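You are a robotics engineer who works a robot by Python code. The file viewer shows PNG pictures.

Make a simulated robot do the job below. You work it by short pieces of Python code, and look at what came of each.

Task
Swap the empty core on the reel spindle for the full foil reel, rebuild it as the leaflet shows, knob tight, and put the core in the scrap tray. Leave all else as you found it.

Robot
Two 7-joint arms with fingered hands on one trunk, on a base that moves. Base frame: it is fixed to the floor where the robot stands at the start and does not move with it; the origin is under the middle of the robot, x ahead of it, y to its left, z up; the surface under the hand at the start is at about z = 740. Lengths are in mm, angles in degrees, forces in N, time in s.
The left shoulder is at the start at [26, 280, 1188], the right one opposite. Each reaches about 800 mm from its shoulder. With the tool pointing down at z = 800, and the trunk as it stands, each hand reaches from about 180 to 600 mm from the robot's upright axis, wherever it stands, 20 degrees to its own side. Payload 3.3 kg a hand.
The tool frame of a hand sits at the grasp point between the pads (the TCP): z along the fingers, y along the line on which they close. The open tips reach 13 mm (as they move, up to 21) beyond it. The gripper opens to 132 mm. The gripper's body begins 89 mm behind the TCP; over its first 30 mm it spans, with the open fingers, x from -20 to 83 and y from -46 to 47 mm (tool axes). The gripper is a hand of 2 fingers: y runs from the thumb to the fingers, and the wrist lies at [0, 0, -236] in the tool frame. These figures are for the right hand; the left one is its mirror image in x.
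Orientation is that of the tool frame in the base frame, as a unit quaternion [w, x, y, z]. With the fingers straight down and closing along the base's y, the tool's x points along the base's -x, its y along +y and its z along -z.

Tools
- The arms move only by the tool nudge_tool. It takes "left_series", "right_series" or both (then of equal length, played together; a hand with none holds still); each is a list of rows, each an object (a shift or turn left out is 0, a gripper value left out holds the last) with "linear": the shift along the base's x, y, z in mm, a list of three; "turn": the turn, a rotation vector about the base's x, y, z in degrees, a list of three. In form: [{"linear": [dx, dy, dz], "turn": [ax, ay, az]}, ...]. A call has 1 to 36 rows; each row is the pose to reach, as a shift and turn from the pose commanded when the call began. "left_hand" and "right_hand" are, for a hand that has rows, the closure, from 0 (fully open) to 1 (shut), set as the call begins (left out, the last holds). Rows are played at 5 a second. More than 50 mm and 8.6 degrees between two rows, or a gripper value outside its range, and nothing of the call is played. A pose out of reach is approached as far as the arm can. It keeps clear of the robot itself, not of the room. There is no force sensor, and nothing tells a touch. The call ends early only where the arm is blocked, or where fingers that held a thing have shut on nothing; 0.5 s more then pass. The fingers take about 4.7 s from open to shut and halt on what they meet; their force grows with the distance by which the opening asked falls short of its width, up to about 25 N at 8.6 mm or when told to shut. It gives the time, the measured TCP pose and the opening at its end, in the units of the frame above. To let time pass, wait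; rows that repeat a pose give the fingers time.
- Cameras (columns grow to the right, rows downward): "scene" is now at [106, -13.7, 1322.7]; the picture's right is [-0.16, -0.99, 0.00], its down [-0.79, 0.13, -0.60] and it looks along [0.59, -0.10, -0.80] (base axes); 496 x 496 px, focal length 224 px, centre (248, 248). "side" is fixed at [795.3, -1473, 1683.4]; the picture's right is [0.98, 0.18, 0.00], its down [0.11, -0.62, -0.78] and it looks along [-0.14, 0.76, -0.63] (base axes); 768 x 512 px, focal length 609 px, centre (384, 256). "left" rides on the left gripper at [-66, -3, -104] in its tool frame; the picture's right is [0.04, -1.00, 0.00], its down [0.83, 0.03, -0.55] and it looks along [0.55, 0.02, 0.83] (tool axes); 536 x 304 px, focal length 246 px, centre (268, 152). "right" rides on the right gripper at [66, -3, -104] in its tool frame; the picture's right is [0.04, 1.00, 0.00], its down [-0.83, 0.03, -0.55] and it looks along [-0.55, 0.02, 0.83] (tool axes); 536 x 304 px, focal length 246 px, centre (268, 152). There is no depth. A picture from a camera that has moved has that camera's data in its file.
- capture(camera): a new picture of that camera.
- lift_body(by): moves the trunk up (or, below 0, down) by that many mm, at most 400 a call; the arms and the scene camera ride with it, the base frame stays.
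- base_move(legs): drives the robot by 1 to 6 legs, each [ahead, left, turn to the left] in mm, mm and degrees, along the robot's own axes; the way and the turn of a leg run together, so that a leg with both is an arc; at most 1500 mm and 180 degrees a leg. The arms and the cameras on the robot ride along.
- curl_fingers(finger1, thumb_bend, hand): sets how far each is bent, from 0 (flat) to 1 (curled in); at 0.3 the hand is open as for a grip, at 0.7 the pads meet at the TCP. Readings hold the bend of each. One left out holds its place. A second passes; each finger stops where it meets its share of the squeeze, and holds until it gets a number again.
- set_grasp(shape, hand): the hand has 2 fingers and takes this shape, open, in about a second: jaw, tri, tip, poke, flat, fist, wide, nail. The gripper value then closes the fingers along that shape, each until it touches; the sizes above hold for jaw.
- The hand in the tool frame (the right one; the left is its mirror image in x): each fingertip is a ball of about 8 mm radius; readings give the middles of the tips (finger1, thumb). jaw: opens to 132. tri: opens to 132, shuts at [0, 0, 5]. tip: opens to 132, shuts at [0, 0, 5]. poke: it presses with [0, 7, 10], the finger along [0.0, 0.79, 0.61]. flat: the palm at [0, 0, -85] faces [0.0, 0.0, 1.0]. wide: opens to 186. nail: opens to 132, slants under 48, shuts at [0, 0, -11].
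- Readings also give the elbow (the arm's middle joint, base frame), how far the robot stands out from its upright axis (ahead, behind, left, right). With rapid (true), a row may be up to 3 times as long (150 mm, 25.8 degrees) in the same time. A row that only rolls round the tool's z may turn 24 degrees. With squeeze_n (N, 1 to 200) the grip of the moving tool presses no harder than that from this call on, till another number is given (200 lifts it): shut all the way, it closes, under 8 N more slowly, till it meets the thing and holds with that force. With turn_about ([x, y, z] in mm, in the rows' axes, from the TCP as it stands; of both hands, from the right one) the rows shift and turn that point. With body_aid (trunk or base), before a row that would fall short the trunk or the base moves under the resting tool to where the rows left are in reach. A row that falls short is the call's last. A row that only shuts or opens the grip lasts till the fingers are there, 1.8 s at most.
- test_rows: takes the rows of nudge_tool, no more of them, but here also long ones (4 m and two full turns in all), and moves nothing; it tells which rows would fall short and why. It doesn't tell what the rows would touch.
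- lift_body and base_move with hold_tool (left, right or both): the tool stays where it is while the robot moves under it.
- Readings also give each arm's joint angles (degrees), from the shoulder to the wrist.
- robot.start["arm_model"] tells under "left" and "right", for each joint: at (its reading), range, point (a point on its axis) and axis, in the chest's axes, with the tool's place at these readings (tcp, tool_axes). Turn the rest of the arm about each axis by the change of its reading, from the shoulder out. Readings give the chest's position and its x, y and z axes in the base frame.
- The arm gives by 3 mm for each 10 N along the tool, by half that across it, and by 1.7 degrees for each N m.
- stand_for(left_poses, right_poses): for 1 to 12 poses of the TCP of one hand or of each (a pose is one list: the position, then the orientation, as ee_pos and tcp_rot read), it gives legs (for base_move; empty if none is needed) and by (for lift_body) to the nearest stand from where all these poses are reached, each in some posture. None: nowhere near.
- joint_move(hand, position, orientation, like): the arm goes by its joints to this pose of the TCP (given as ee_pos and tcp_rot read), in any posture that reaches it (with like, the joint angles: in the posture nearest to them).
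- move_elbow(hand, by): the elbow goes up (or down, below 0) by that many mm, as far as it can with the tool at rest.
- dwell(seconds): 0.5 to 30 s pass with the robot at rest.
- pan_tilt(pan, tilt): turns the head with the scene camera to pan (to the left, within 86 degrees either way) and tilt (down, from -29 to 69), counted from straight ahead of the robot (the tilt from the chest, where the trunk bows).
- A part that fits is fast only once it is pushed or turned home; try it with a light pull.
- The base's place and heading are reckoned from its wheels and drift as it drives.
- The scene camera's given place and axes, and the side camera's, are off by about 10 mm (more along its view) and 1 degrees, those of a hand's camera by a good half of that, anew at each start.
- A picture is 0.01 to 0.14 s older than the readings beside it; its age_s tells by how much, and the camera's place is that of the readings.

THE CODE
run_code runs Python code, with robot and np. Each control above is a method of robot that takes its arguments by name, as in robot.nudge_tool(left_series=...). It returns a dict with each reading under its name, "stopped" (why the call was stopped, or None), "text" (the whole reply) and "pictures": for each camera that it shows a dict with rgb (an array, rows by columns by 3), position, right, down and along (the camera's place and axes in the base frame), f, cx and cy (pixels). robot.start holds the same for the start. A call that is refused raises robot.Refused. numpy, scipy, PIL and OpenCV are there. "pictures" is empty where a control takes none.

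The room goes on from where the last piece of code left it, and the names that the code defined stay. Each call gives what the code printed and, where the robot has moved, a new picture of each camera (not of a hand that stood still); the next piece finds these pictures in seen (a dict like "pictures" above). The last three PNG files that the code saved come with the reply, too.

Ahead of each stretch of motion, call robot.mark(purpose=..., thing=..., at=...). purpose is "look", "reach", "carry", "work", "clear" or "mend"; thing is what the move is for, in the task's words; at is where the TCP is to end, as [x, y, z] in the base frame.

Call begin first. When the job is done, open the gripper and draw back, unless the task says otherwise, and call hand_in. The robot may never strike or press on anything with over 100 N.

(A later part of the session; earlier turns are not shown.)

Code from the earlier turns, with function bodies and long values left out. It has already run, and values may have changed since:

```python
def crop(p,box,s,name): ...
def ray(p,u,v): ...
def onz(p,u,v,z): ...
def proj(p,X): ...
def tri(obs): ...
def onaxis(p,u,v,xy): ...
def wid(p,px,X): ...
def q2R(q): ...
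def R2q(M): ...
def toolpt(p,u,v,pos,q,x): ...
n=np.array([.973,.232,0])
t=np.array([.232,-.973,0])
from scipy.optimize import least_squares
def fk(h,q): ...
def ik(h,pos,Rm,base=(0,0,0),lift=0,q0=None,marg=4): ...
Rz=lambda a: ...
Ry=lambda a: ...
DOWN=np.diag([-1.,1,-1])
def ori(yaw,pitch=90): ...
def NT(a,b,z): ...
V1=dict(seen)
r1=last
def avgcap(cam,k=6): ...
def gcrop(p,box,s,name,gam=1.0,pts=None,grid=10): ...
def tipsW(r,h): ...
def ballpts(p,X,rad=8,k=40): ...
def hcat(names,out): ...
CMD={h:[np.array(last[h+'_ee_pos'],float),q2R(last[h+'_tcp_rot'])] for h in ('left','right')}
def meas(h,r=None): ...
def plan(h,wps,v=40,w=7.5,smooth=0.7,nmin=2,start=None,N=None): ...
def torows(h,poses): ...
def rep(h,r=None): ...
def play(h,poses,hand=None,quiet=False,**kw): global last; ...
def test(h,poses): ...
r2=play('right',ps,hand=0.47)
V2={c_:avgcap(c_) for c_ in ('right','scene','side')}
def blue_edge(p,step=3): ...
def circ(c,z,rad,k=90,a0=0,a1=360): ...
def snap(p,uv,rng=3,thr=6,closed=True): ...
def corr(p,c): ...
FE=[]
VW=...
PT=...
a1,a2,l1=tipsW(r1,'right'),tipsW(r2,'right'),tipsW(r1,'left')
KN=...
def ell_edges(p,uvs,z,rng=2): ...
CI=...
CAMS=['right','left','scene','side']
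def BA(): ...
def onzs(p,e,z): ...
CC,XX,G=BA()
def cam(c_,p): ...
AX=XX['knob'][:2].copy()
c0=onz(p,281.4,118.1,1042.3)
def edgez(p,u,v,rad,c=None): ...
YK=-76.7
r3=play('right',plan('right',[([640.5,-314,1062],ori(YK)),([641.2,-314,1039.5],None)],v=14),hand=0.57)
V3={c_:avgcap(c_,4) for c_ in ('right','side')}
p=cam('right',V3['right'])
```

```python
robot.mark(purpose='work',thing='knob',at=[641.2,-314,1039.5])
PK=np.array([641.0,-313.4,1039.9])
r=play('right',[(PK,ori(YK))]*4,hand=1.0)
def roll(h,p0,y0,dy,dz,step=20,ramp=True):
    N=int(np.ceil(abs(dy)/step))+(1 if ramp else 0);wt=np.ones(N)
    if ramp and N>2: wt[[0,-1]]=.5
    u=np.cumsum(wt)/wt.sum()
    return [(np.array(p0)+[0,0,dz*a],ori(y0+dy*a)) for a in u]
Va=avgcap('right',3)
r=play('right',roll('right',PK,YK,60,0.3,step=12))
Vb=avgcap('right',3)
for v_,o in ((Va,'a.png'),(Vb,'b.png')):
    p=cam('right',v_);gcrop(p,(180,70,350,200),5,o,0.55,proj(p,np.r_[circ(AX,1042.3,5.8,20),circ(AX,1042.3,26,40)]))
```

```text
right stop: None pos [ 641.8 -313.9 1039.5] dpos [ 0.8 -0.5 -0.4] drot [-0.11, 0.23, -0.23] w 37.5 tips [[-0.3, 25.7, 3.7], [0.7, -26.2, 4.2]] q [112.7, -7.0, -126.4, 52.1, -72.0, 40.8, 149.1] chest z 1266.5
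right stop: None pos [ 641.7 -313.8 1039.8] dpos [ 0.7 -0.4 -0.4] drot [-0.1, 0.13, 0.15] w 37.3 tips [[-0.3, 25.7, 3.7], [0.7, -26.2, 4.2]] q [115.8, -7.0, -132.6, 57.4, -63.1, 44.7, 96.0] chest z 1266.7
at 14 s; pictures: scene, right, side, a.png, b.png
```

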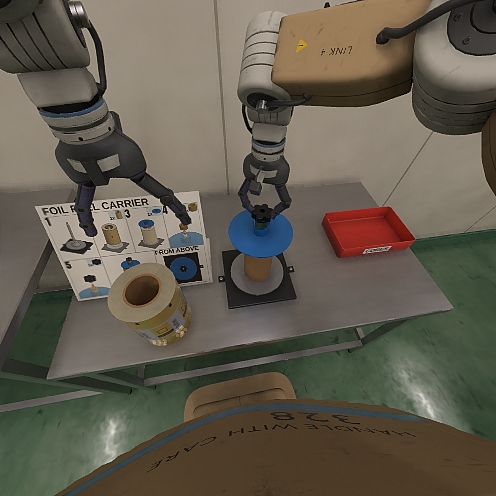

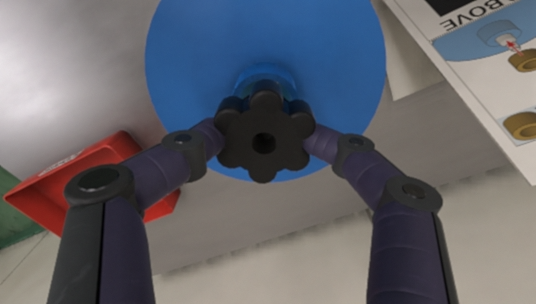

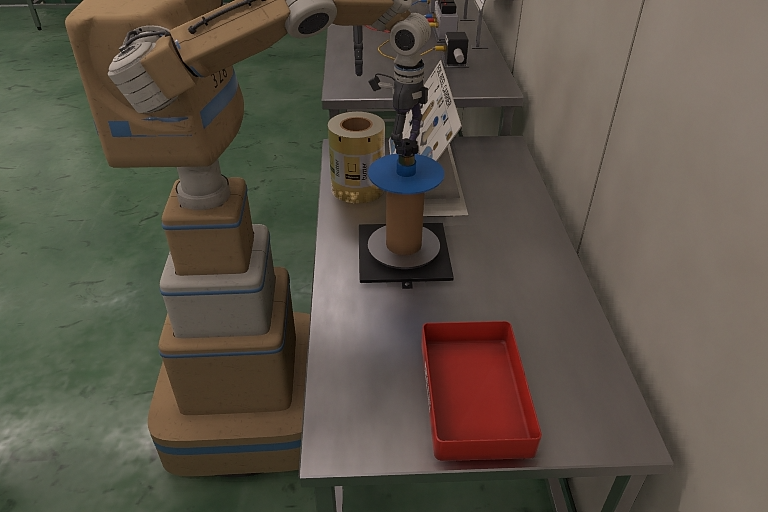

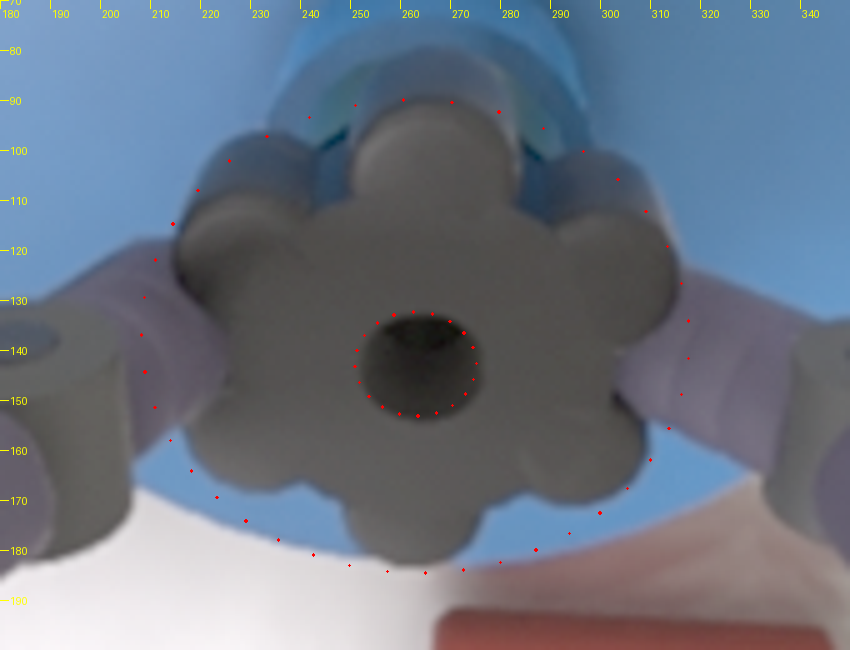

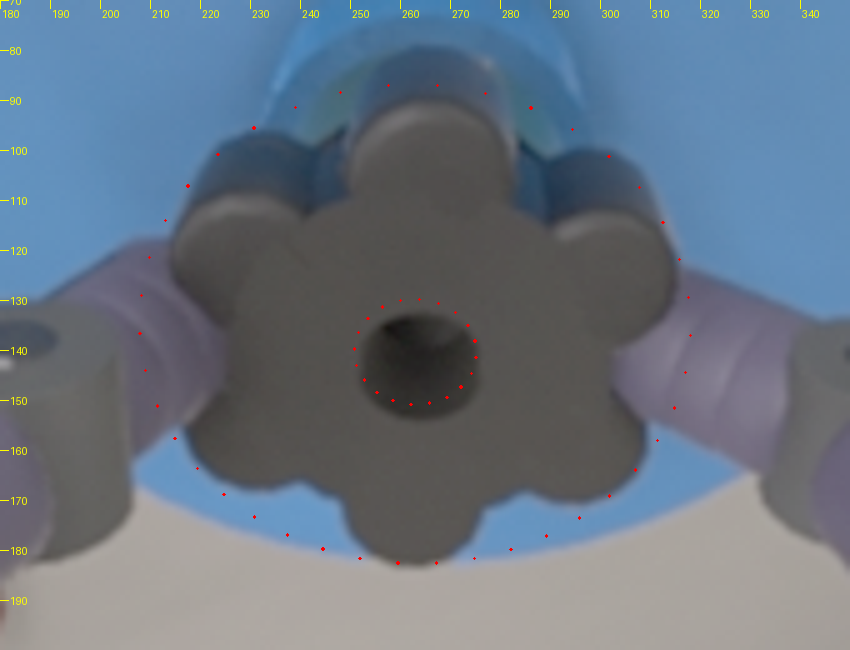

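```python
ps=roll('right',CMD['right'][0],YK+60,240,1.5,step=22)
r=play('right',ps)
Vc=avgcap('right',3);Dc=avgcap('side',4)
p=cam('right',Vc);gcrop(p,(180,50,350,200),5,'a.png',0.55,proj(p,np.r_[circ(AX,1042.3,5.8,20),circ(AX,1042.3,26,40)]))
gcrop(V3['side'],(380,125,435,185),10,'/tmp/t0.jpg',0.6);gcrop(Dc,(380,125,435,185),10,'/tmp/t1.jpg',0.6);hcat(['/tmp/t0.jpg','/tmp/t1.jpg'],'b.png')
def fitcirc(p,c,z,rad,rng=3,freez=False,a0=0,a1=360,thr=4,k=90):
    e=snap(p,proj(p,circ(c,z,rad,k,a0,a1)),rng,thr)
    if freez: f=least_squares(lambda x:np.linalg.norm(onzs(p,e,x[2])[:,:2]-x[:2],axis=1)-rad,[c[0],c[1],z],loss='cauchy',f_scale=.4)
    else: f=least_squares(lambda x:np.linalg.norm(onzs(p,e,z)[:,:2]-x[:2],axis=1)-x[2],[c[0],c[1],rad],loss='cauchy',f_scale=.4)
    return np.round(f.x,2).tolist(),len(e),round(float(np.median(abs(f.fun))),2)
for v_ in (V2['right'],V3['right'],Va,Vb,Vc):
    p=cam('right',v_);print(fitcirc(p,AX,971.2,84.6),fitcirc(p,AX,1042.3,5.8,4))
```

```text
right stop: None pos [ 640.5 -314.7 1040.2] dpos [-0.5 -1.3 -1.5] drot [-0.26, 0.02, 0.24] w 36.4 tips [[0.4, 25.6, 5.6], [-0.3, -25.1, 4.5]] q [118.6, -7.9, -138.7, 61.2, -53.9, 48.2, -137.0] chest z 1268.8
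([641.3, -314.12, 84.4], 63, 0.09) ([641.18, -314.17, 5.99], 90, 0.08)
([641.33, -314.41, 84.27], 61, 0.12) ([641.18, -314.08, 5.98], 90, 0.04)
([642.32, -314.6, 84.32], 55, 0.12) ([641.9, -314.28, 5.99], 90, 0.05)
([642.77, -313.96, 84.16], 54, 0.07) ([642.94, -313.92, 5.96], 90, 0.07)
([639.04, -315.2, 85.3], 52, 0.11) ([638.35, -315.76, 6.13], 37, 0.05)
at 17 s; pictures: scene, right, side, a.png, b.png
```

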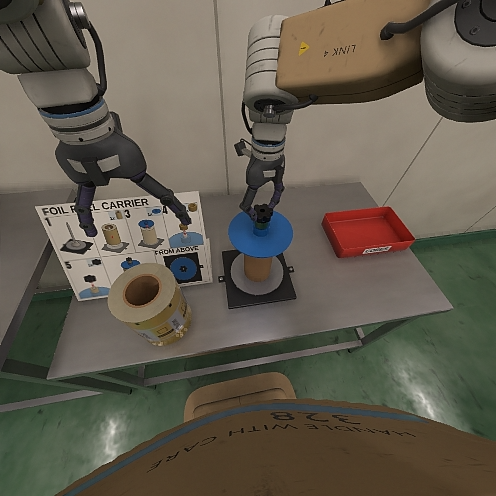

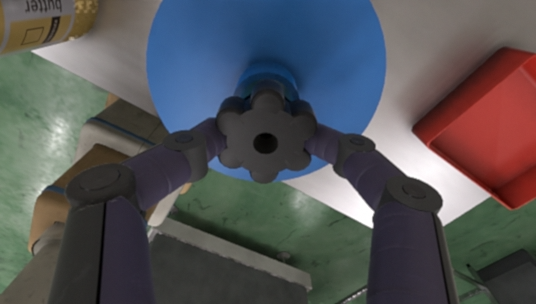

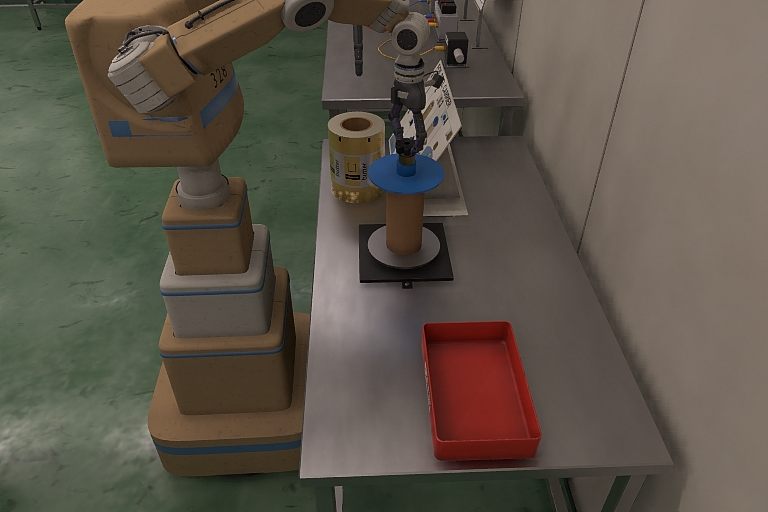

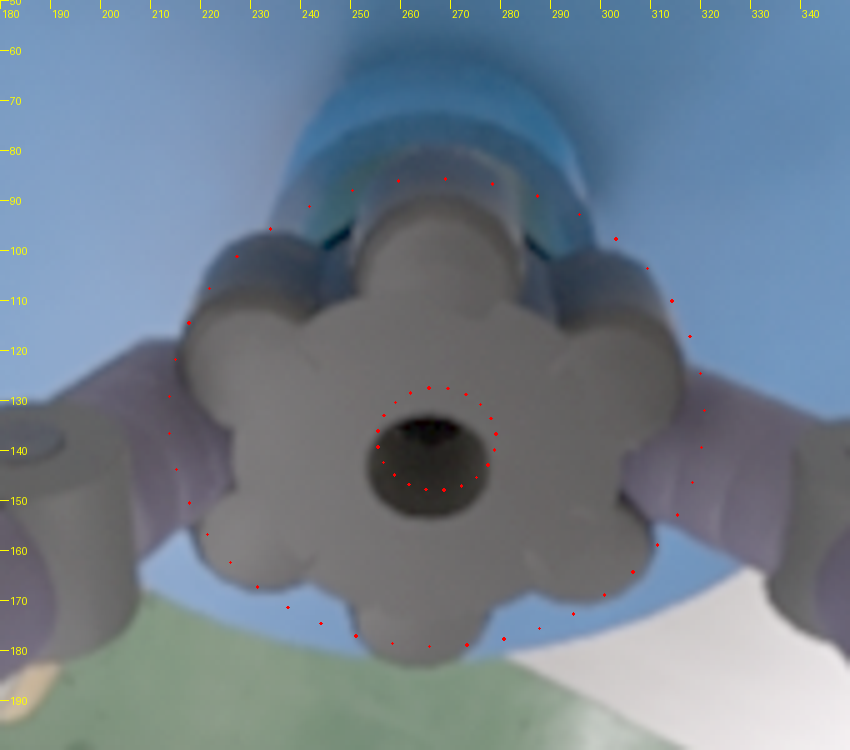

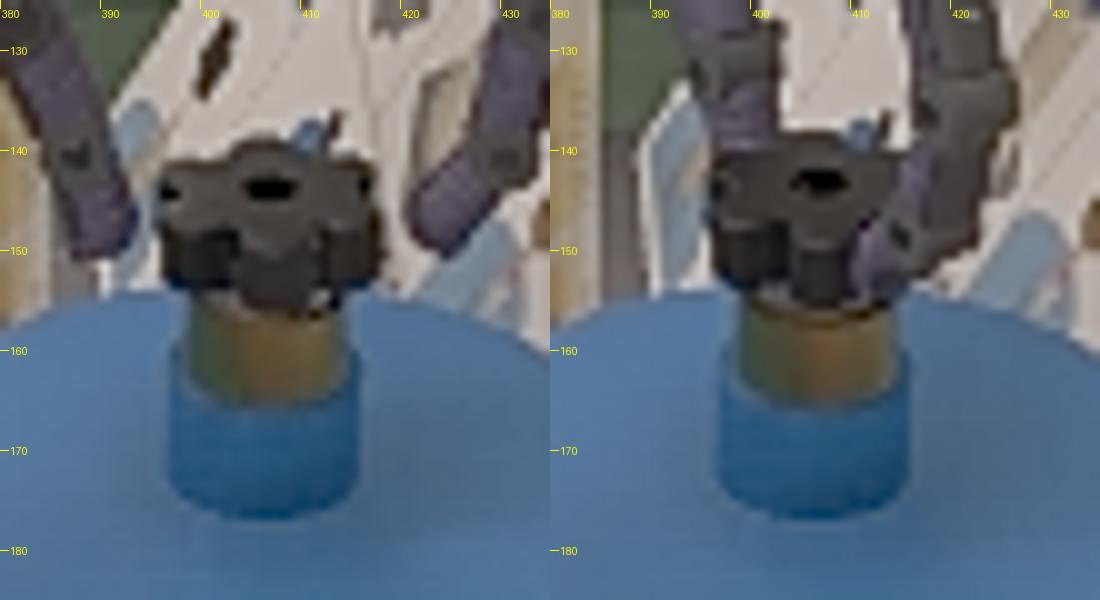

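```python
TC={}
for h in ('left','right'):
    p=cam(h,V1[h]);pp,M=meas(h,r1)
    TC[h]=dict(position=M.T@(p['position']-pp),right=M.T@p['right'],down=M.T@p['down'],along=M.T@p['along']);print(h,{k:np.round(v,3).tolist() for k,v in TC[h].items()})
def camAt(h,p,pos=None,M=None):
    pos=CMD[h][0] if pos is None else np.array(pos,float);M=CMD[h][1] if M is None else M
    q=dict(p);q.update(position=pos+M@TC[h]['position'],right=M@TC[h]['right'],down=M@TC[h]['down'],along=M@TC[h]['along']);return q
def knobrel(v_,zf=-68):
    p=camAt('right',v_,[0,0,0],DOWN)
    f=fitcirc(p,[0,0],zf,84.4,6,True)[0];f=fitcirc(p,f[:2],f[2],84.4,2,True)
    k=fitcirc(p,[0.5,0],3,6,5)[0];k=fitcirc(p,k[:2],3,6,2)
    uv=proj(p,[k[0][0],k[0][1],3]);X=onaxis(p,*uv,f[0][:2])
    print('flange',f,'hole',k,'uv',uv,'knob over flange',round(X[2]-f[0][2],2))
for v_ in (V3['right'],Va,Vb,Vc): knobrel(v_)
for j,v_ in enumerate((Va,Vb,Vc)): gcrop(v_,(245,125,285,160),9,f'/tmp/t{j}.jpg',0.45)
hcat([f'/tmp/t{j}.jpg' for j in range(3)],'a.png')
```

```text
left {'position': [-77.331, -0.938, -109.676], 'right': [0.037, -0.999, -0.003], 'down': [0.828, 0.033, -0.56], 'along': [0.56, 0.018, 0.828]}
right {'position': [60.753, -1.676, -105.606], 'right': [0.054, 0.999, -0.003], 'down': [-0.837, 0.043, -0.546], 'along': [-0.545, 0.031, 0.838]}
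flange ([-0.11, 0.26, -66.56], 59, 0.18) hole ([0.6, -0.36, 6.08], 90, 0.06) uv [263.4 142.5] knob over flange 70.72
flange ([0.49, 0.77, -66.46], 58, 0.14) hole ([1.38, 0.18, 6.1], 90, 0.05) uv [264.4 143.9] knob over flange 70.9
flange ([0.28, 0.46, -66.83], 57, 0.15) hole ([1.29, -0.0, 6.07], 90, 0.07) uv [264.1 143.8] knob over flange 71.48
flange ([0.47, 0.85, -67.83], 54, 0.15) hole ([1.26, 0.77, 6.01], 90, 0.01) uv [265.7 143.8] knob over flange 72.13
at 17 s; pictures: a.png
```

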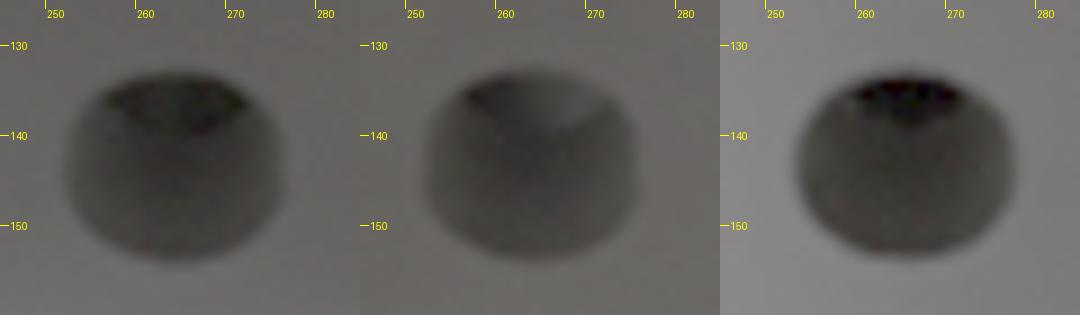

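```python
turned=300
def unscrew_stroke():
    global turned
    robot.mark(purpose='work',thing='knob',at=(PK+[0,0,(turned+300)/360*1.75]).tolist())
    p0=CMD['right'][0].copy();p1=PK+[0,0,0.6+turned/360*1.75]
    play('right',[(p0,CMD['right'][1])]+roll('right',p0,YK+300,-300,p1[2]-p0[2],step=22),hand=0.55)
    r=play('right',[(p1,ori(YK))]+roll('right',p1,YK,300,1.46+2.0,step=22),hand=1.0)
    turned+=300
    v_=avgcap('right',3);knobrel(v_,-67-turned/360*1.75);print('expected',70.8+turned/360*1.75)
    gcrop(v_,(190,60,340,200),4,'/tmp/t0.jpg',0.55);gcrop(avgcap('side',4),(380,125,435,185),10,'/tmp/t1.jpg',0.6);hcat(['/tmp/t0.jpg','/tmp/t1.jpg'],'a.png')
unscrew_stroke()
```

```text
right stop: None pos [ 641.3 -313.4 1043.1] dpos [0.3 0.  1.1] drot [-0.2, 0.3, 0.02] w 60.1 tips [[0.1, 38.0, 4.9], [0.0, -37.7, 4.6]] q [111.2, -7.7, -123.7, 47.9, -76.6, 39.3, 144.5] chest z 1268.0
right stop: None pos [ 642.  -313.8 1044.2] dpos [ 1.  -0.4 -1.2] drot [-0.19, 0.17, 0.03] w 37.0 tips [[0.9, 25.5, 5.2], [0.6, -25.6, 4.0]] q [118.0, -7.6, -136.4, 59.4, -58.0, 47.8, -140.1] chest z 1266.9
flange ([0.39, 0.52, -70.61], 54, 0.16) hole ([0.62, 0.44, 5.96], 90, 0.05) uv [265.  142.6] knob over flange 73.99
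expected 73.71666666666667
at 27 s; pictures: scene, side, a.png
```

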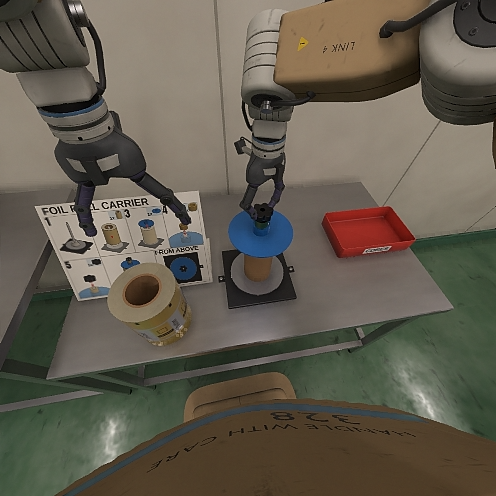

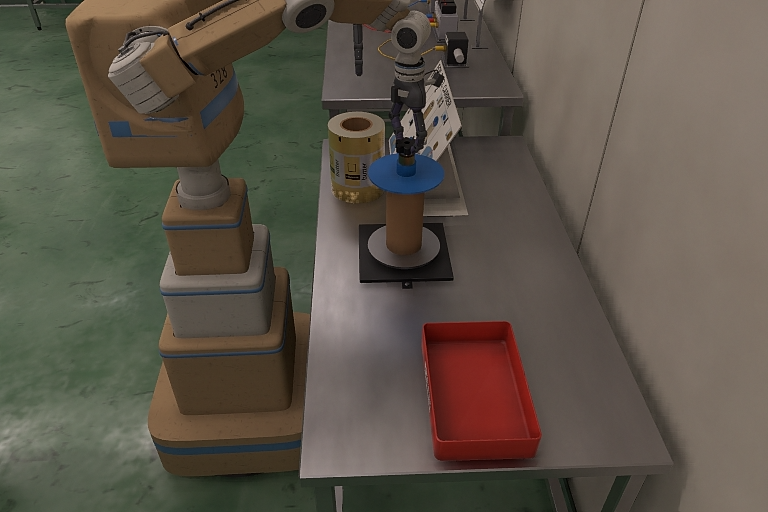

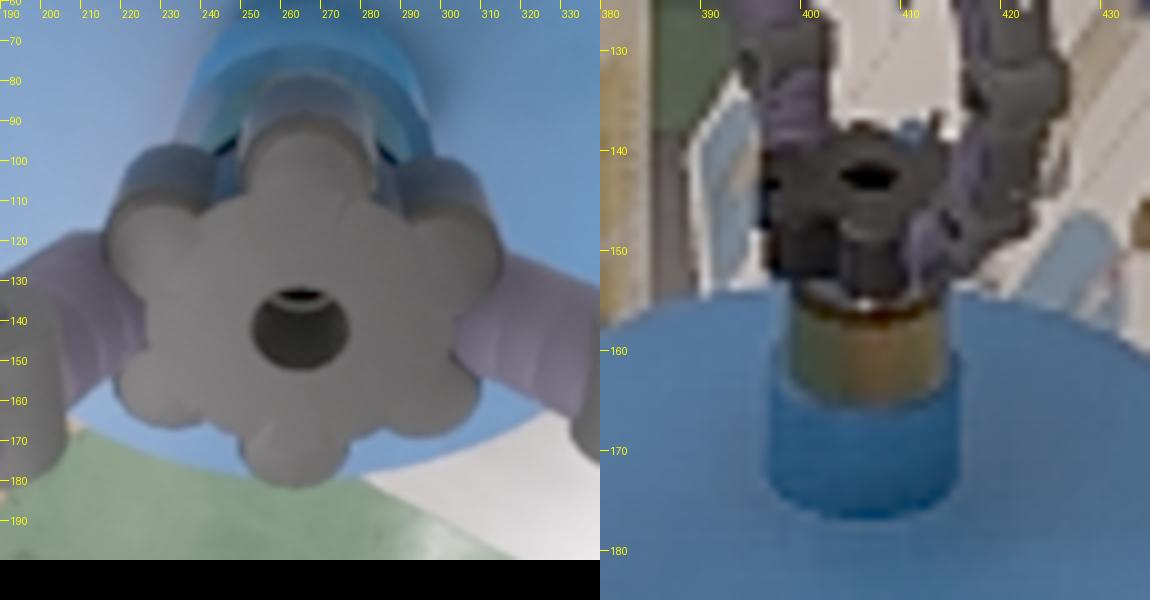

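```python
unscrew_stroke()
```

```text
right stop: None pos [ 642.1 -313.8 1042.9] dpos [ 1.1 -0.4 -0.5] drot [-0.23, -0.11, -0.06] w 59.6 tips [[-0.3, 37.5, 5.1], [0.5, -37.9, 5.0]] q [112.4, -7.0, -124.6, 50.9, -74.3, 39.6, 147.3] chest z 1266.8
right stop: None pos [ 641.2 -314.3 1043.8] dpos [ 0.2 -0.9 -3.1] drot [-0.19, 0.17, 0.03] w 35.7 tips [[0.1, 25.0, 5.3], [0.2, -25.8, 4.0]] q [118.5, -7.2, -136.5, 60.7, -57.0, 47.4, -139.0] chest z 1267.0
flange ([-0.03, 0.42, -70.84], 51, 0.17) hole ([1.06, 0.7, 6.03], 90, 0.03) uv [265.5 143.4] knob over flange 75.66
expected 75.175
at 36 s; pictures: scene, side, a.png
```

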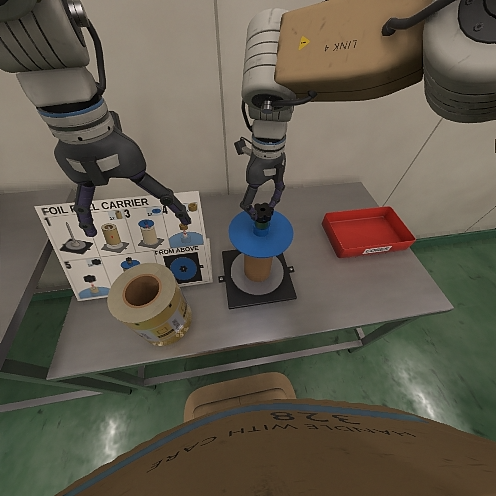

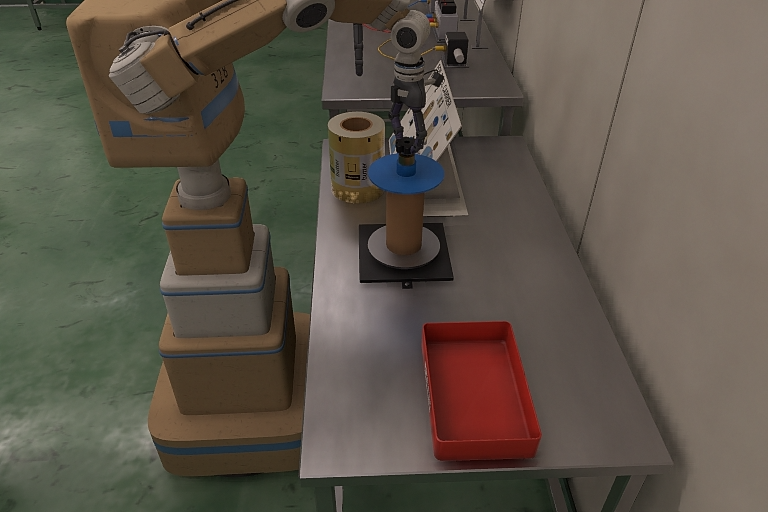

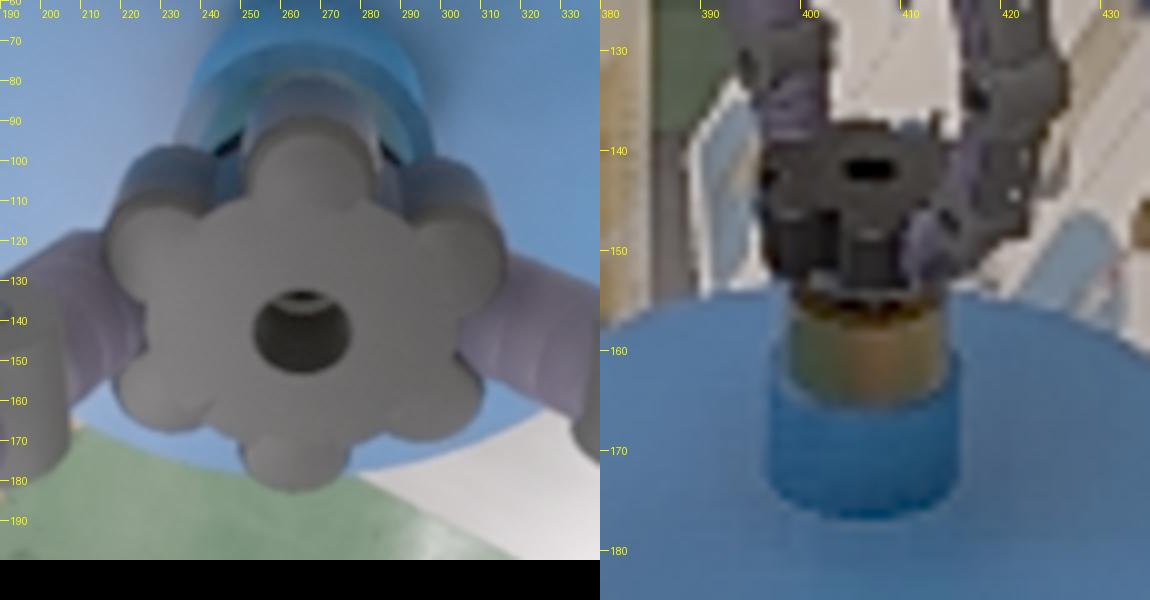

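```python
unscrew_stroke()
```

```text
right stop: None pos [ 641.7 -312.4 1044.4] dpos [ 0.7  1.  -0.5] drot [0.09, -0.07, 0.02] w 60.0 tips [[0.3, 38.0, 4.6], [0.0, -38.8, 5.6]] q [111.9, -7.5, -123.8, 48.6, -76.2, 39.5, 145.1] chest z 1266.2
right stop: None pos [ 641.5 -314.  1045.9] dpos [ 0.5 -0.6 -2.4] drot [-0.26, 0.02, 0.13] w 35.5 tips [[-0.2, 24.8, 5.0], [-0.7, -25.9, 3.9]] q [119.0, -7.7, -137.5, 60.8, -56.0, 48.2, -138.3] chest z 1268.8
flange ([0.49, 0.27, -72.97], 53, 0.14) hole ([0.85, 0.6, 6.0], 90, 0.0) uv [265.4 143. ] knob over flange 76.59
expected 76.63333333333333
at 45 s; pictures: scene, side, a.png
```

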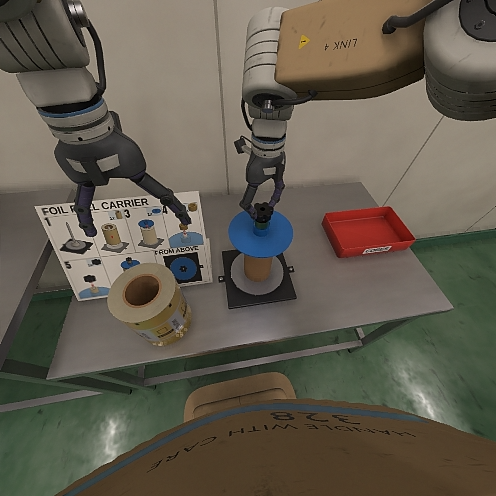

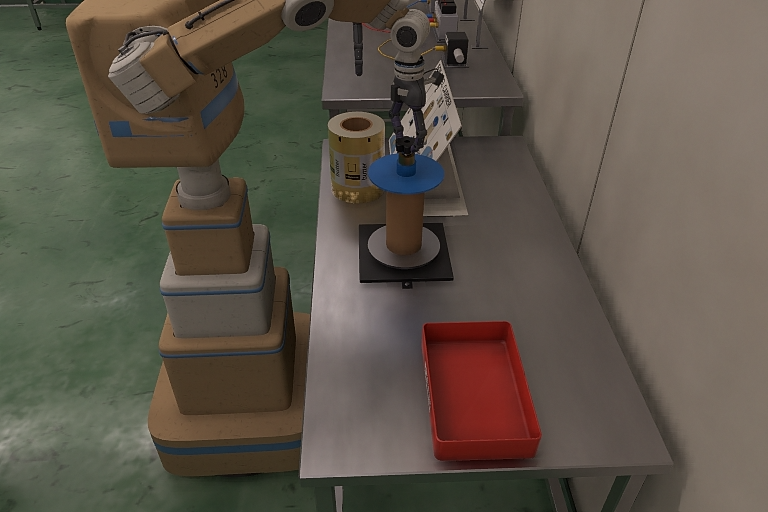

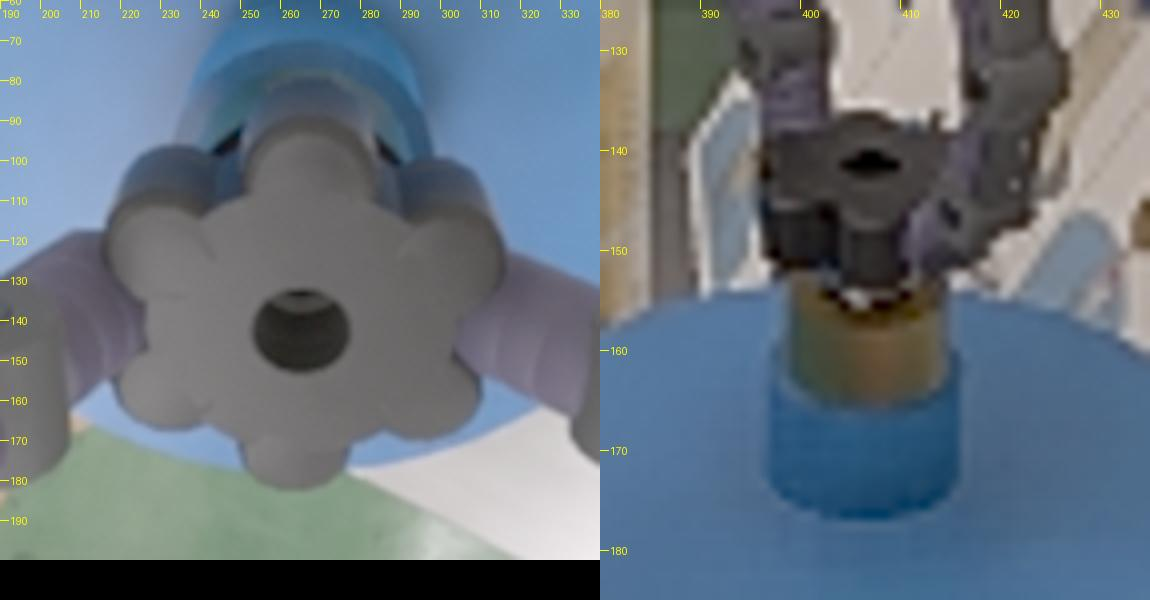

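```python
unscrew_stroke()
```

```text
right stop: None pos [ 641.4 -313.7 1045.6] dpos [ 0.4 -0.3 -0.7] drot [-0.16, -0.02, -0.23] w 59.1 tips [[0.3, 38.0, 5.1], [-0.5, -37.9, 5.4]] q [112.0, -7.5, -123.2, 48.7, -76.9, 39.1, 145.2] chest z 1266.5
right stop: None pos [ 642.  -313.9 1050. ] dpos [ 1.  -0.5  0.2] drot [-0.3, 0.13, 0.03] w 35.5 tips [[-0.2, 26.8, 4.9], [-0.2, -26.3, 3.7]] q [119.1, -7.9, -137.6, 59.7, -56.7, 49.1, -139.2] chest z 1266.7
flange ([0.73, 0.27, -77.3], 49, 0.17) hole ([0.8, 0.67, 5.98], 90, 0.02) uv [265.5 143. ] knob over flange 80.44
expected 78.09166666666667
at 55 s; pictures: scene, right, side, a.png
```

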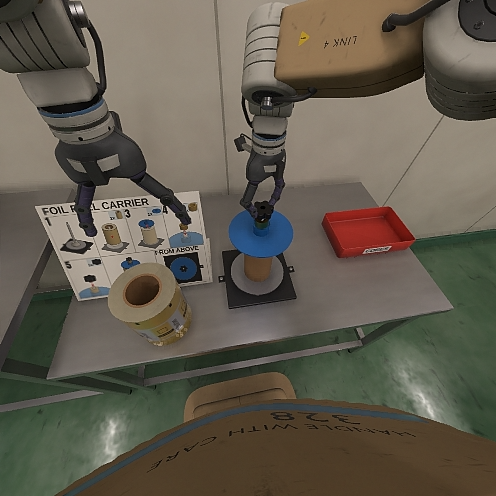

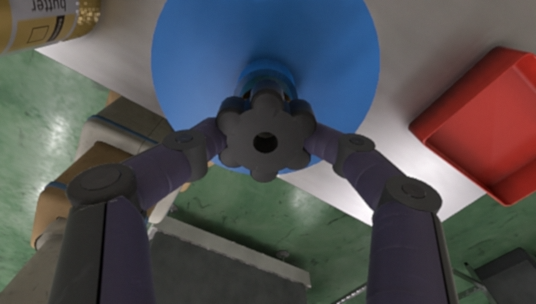

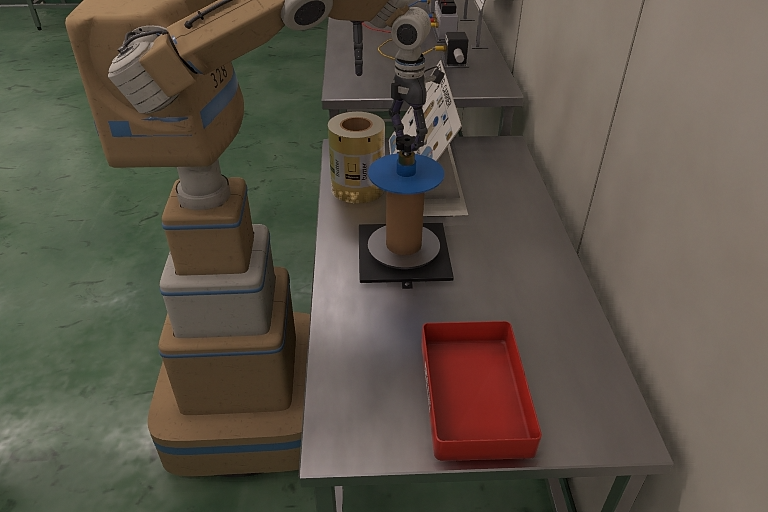

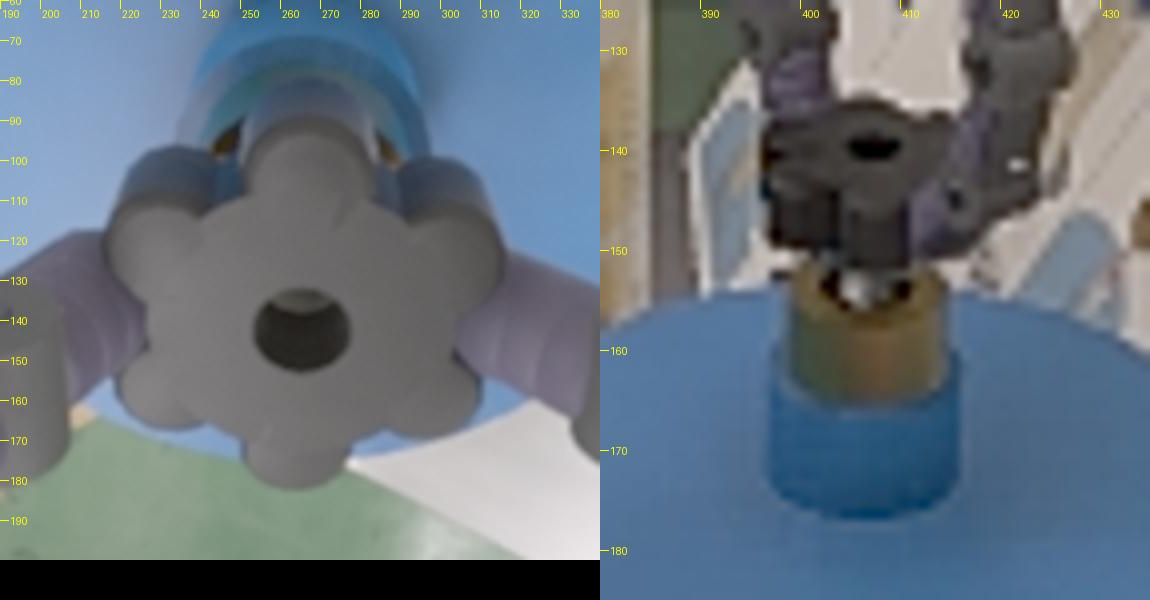

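```python
n=n/np.linalg.norm(n);t=t/np.linalg.norm(t)
YP=193.3
KP=NT(405,625,757.5)
p0=CMD['right'][0].copy();print(p0)
robot.mark(purpose='carry',thing='knob',at=KP.tolist())
ps=plan('right',[(p0+[0,0,32],None),(NT(450,575,1050),ori(205)),(KP+[0,0,190],ori(YP)),(KP+[0,0,14],None)],v=38,smooth=0.5)
ps=[(p0+[0,0,4],CMD['right'][1])]+ps+[(KP+[0,0,d],ori(YP)) for d in (7,3,0)]
for a,b in ps[:8]: print(a)
tr=test('right',ps)
if 'every row' in tr['text']:
    r=play('right',ps)
    v_=avgcap('right',3);p=camAt('right',v_,[0,0,0],DOWN);print(fitcirc(p,[0.8,.6],3,6,3))
    gcrop(v_,(190,60,340,200),5,'a.png',0.55);D4=avgcap('side',6);gcrop(D4,(380,125,435,185),14,'b.png',0.6)
    u,v=proj(cam('side',D4),KP).astype(int);gcrop(D4,(u-40,v-40,u+40,v+30),10,'c.png',0.7)
```

```text
[ 641.  -313.4 1049.8]
[ 641.  -313.4 1053.8]
[ 640.4 -314.7 1060.5]
[ 636.  -323.5 1074.9]
[ 621.7 -352.5 1072.9]
[ 605.4 -385.5 1065.6]
[ 589.1 -418.6 1058.1]
[ 573.7 -449.4 1047. ]
[ 562.2 -471.2 1021.4]
every row is in reach
right fingertips at the last pose, as now bent (base frame): [[545.0, -539.0, 753.0], [533.0, -489.0, 754.0]]
right stop: None pos [ 537.5 -515.3  761.9] dpos [-1.4 -1.3  4.4] drot [-0.01, 0.11, 0.14] w 37.5 tips [[0.4, 25.2, 4.0], [0.6, -25.0, 4.1]] q [79.5, 33.6, -125.2, 93.2, -49.0, -11.4, -121.3] chest z 1267.2
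([1.4, 1.32, 6.08], 90, 0.04)
at 59 s; pictures: scene, right, side, a.png, b.png, c.png
```

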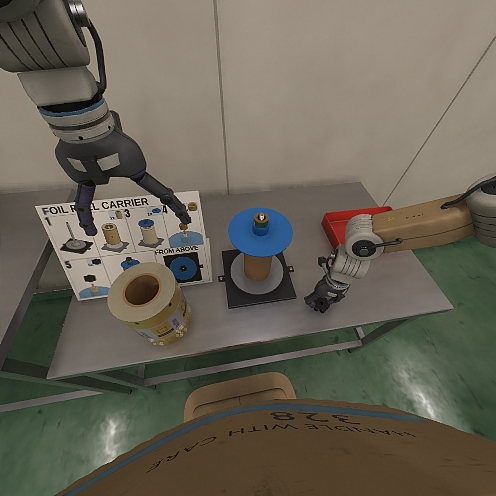

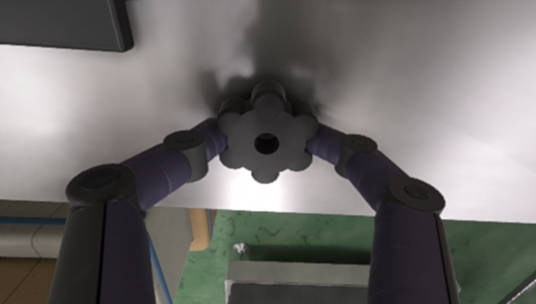

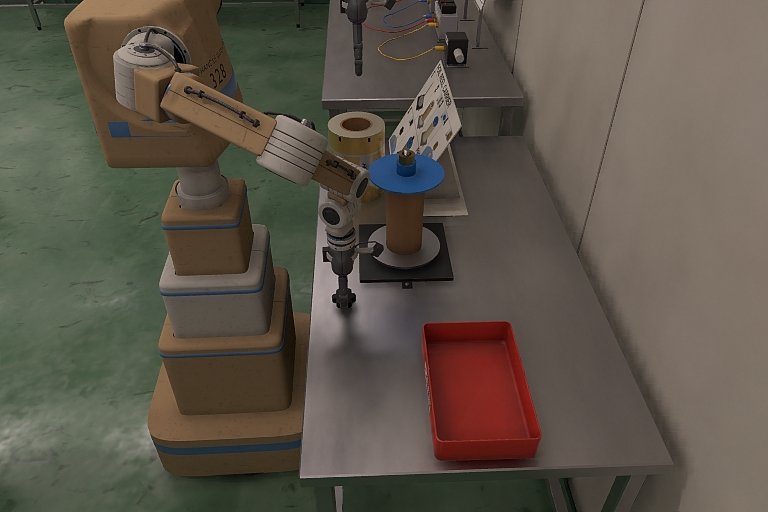

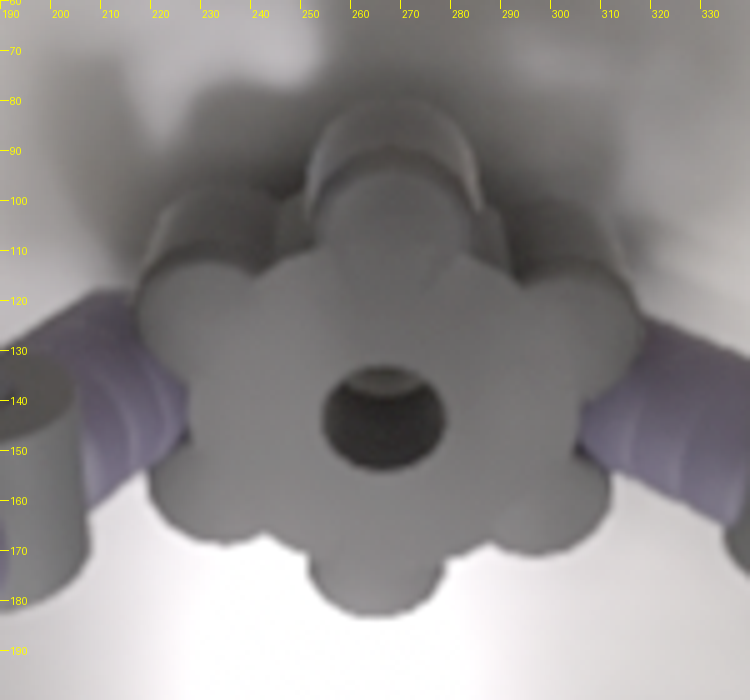

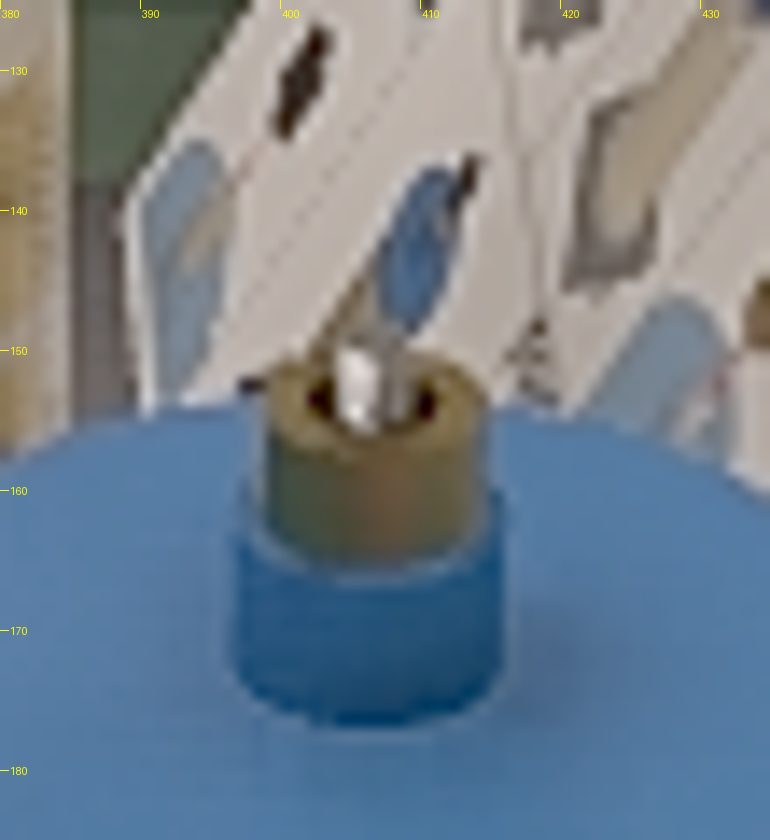

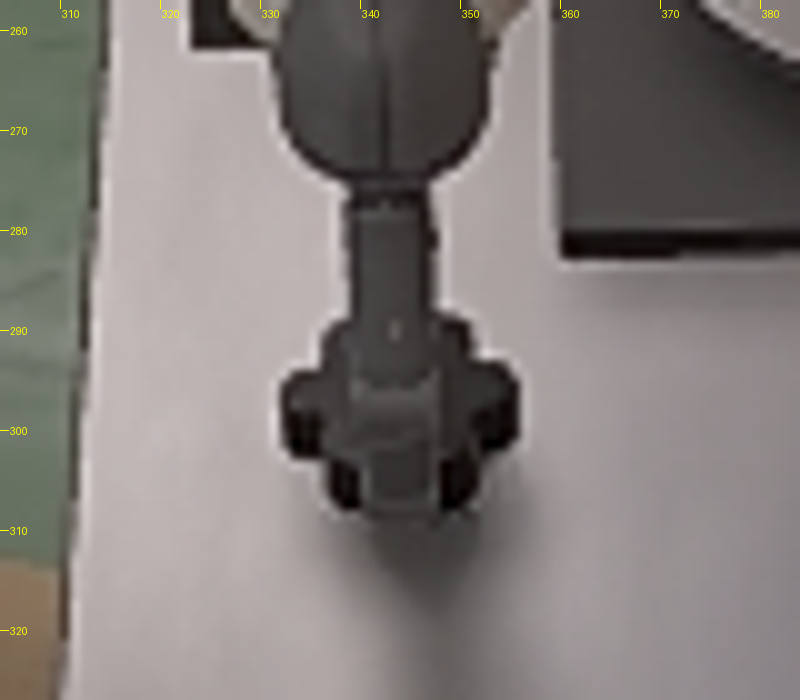

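```python
KPm=np.array([537.8,-515.0,762.3])
robot.mark(purpose='clear',thing='knob',at=(KP+[0,0,60]).tolist())
r=play('right',[(KP+[-.8,-.8,4.5],ori(YP))]*3,hand=0.55)
Vk=avgcap('right',3);rk=r;print(fitcirc(camAt('right',Vk,[0,0,0],DOWN),[0.8,.6],3,6,3))
CP0=np.array([641.0,-313.6,1015.5])
robot.mark(purpose='reach',thing='brass collar',at=CP0.tolist())
ps=plan('right',[(KP+[0,0,190],None),(NT(450,575,1045),None),(CP0+[0,0,48],None),(CP0+[0,0,8],None)],v=40,smooth=0.5)+[(CP0,ori(YP))]
if r['right_width']>55:
    r=play('right',ps)
    Vc0=avgcap('right',4);p=camAt('right',Vc0,[0,0,0],DOWN)
    print(fitcirc(p,[0,0],-44,84.4,4,True),fitcirc(p,[0,0],3,17,4))
    gcrop(p,(200,70,330,190),8,'a.png',0.6,proj(p,np.r_[circ([0,0],3,17,30),circ([0,0],-16.5,21,30)]))
    gcrop(Vk,(190,60,340,200),4,'b.png',0.55)
```

```text
right stop: None pos [ 538.2 -514.4  762.2] dpos [0.1 0.4 0.2] drot [0.09, 0.24, 0.14] w 60.6 tips [[0.0, 37.9, 4.8], [-0.2, -37.5, 3.9]] q [79.6, 33.5, -125.0, 93.4, -49.2, -11.4, -121.0] chest z 1266.2
([1.66, 2.02, 6.05], 63, 0.03)
right stop: None pos [ 641.8 -313.7 1015.6] dpos [ 0.8 -0.1  0.1] drot [-0.01, 0.11, 0.14] w 60.4 tips [[0.0, 37.9, 4.8], [-0.2, -37.5, 3.9]] q [110.8, -6.4, -127.9, 54.3, -67.6, 39.1, -117.8] chest z 1265.8
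([1.6, 1.45, -41.83], 53, 0.17) ([2.51, 1.41, 18.12], 65, 0.05)
at 65 s; pictures: scene, right, side, a.png, b.png
```

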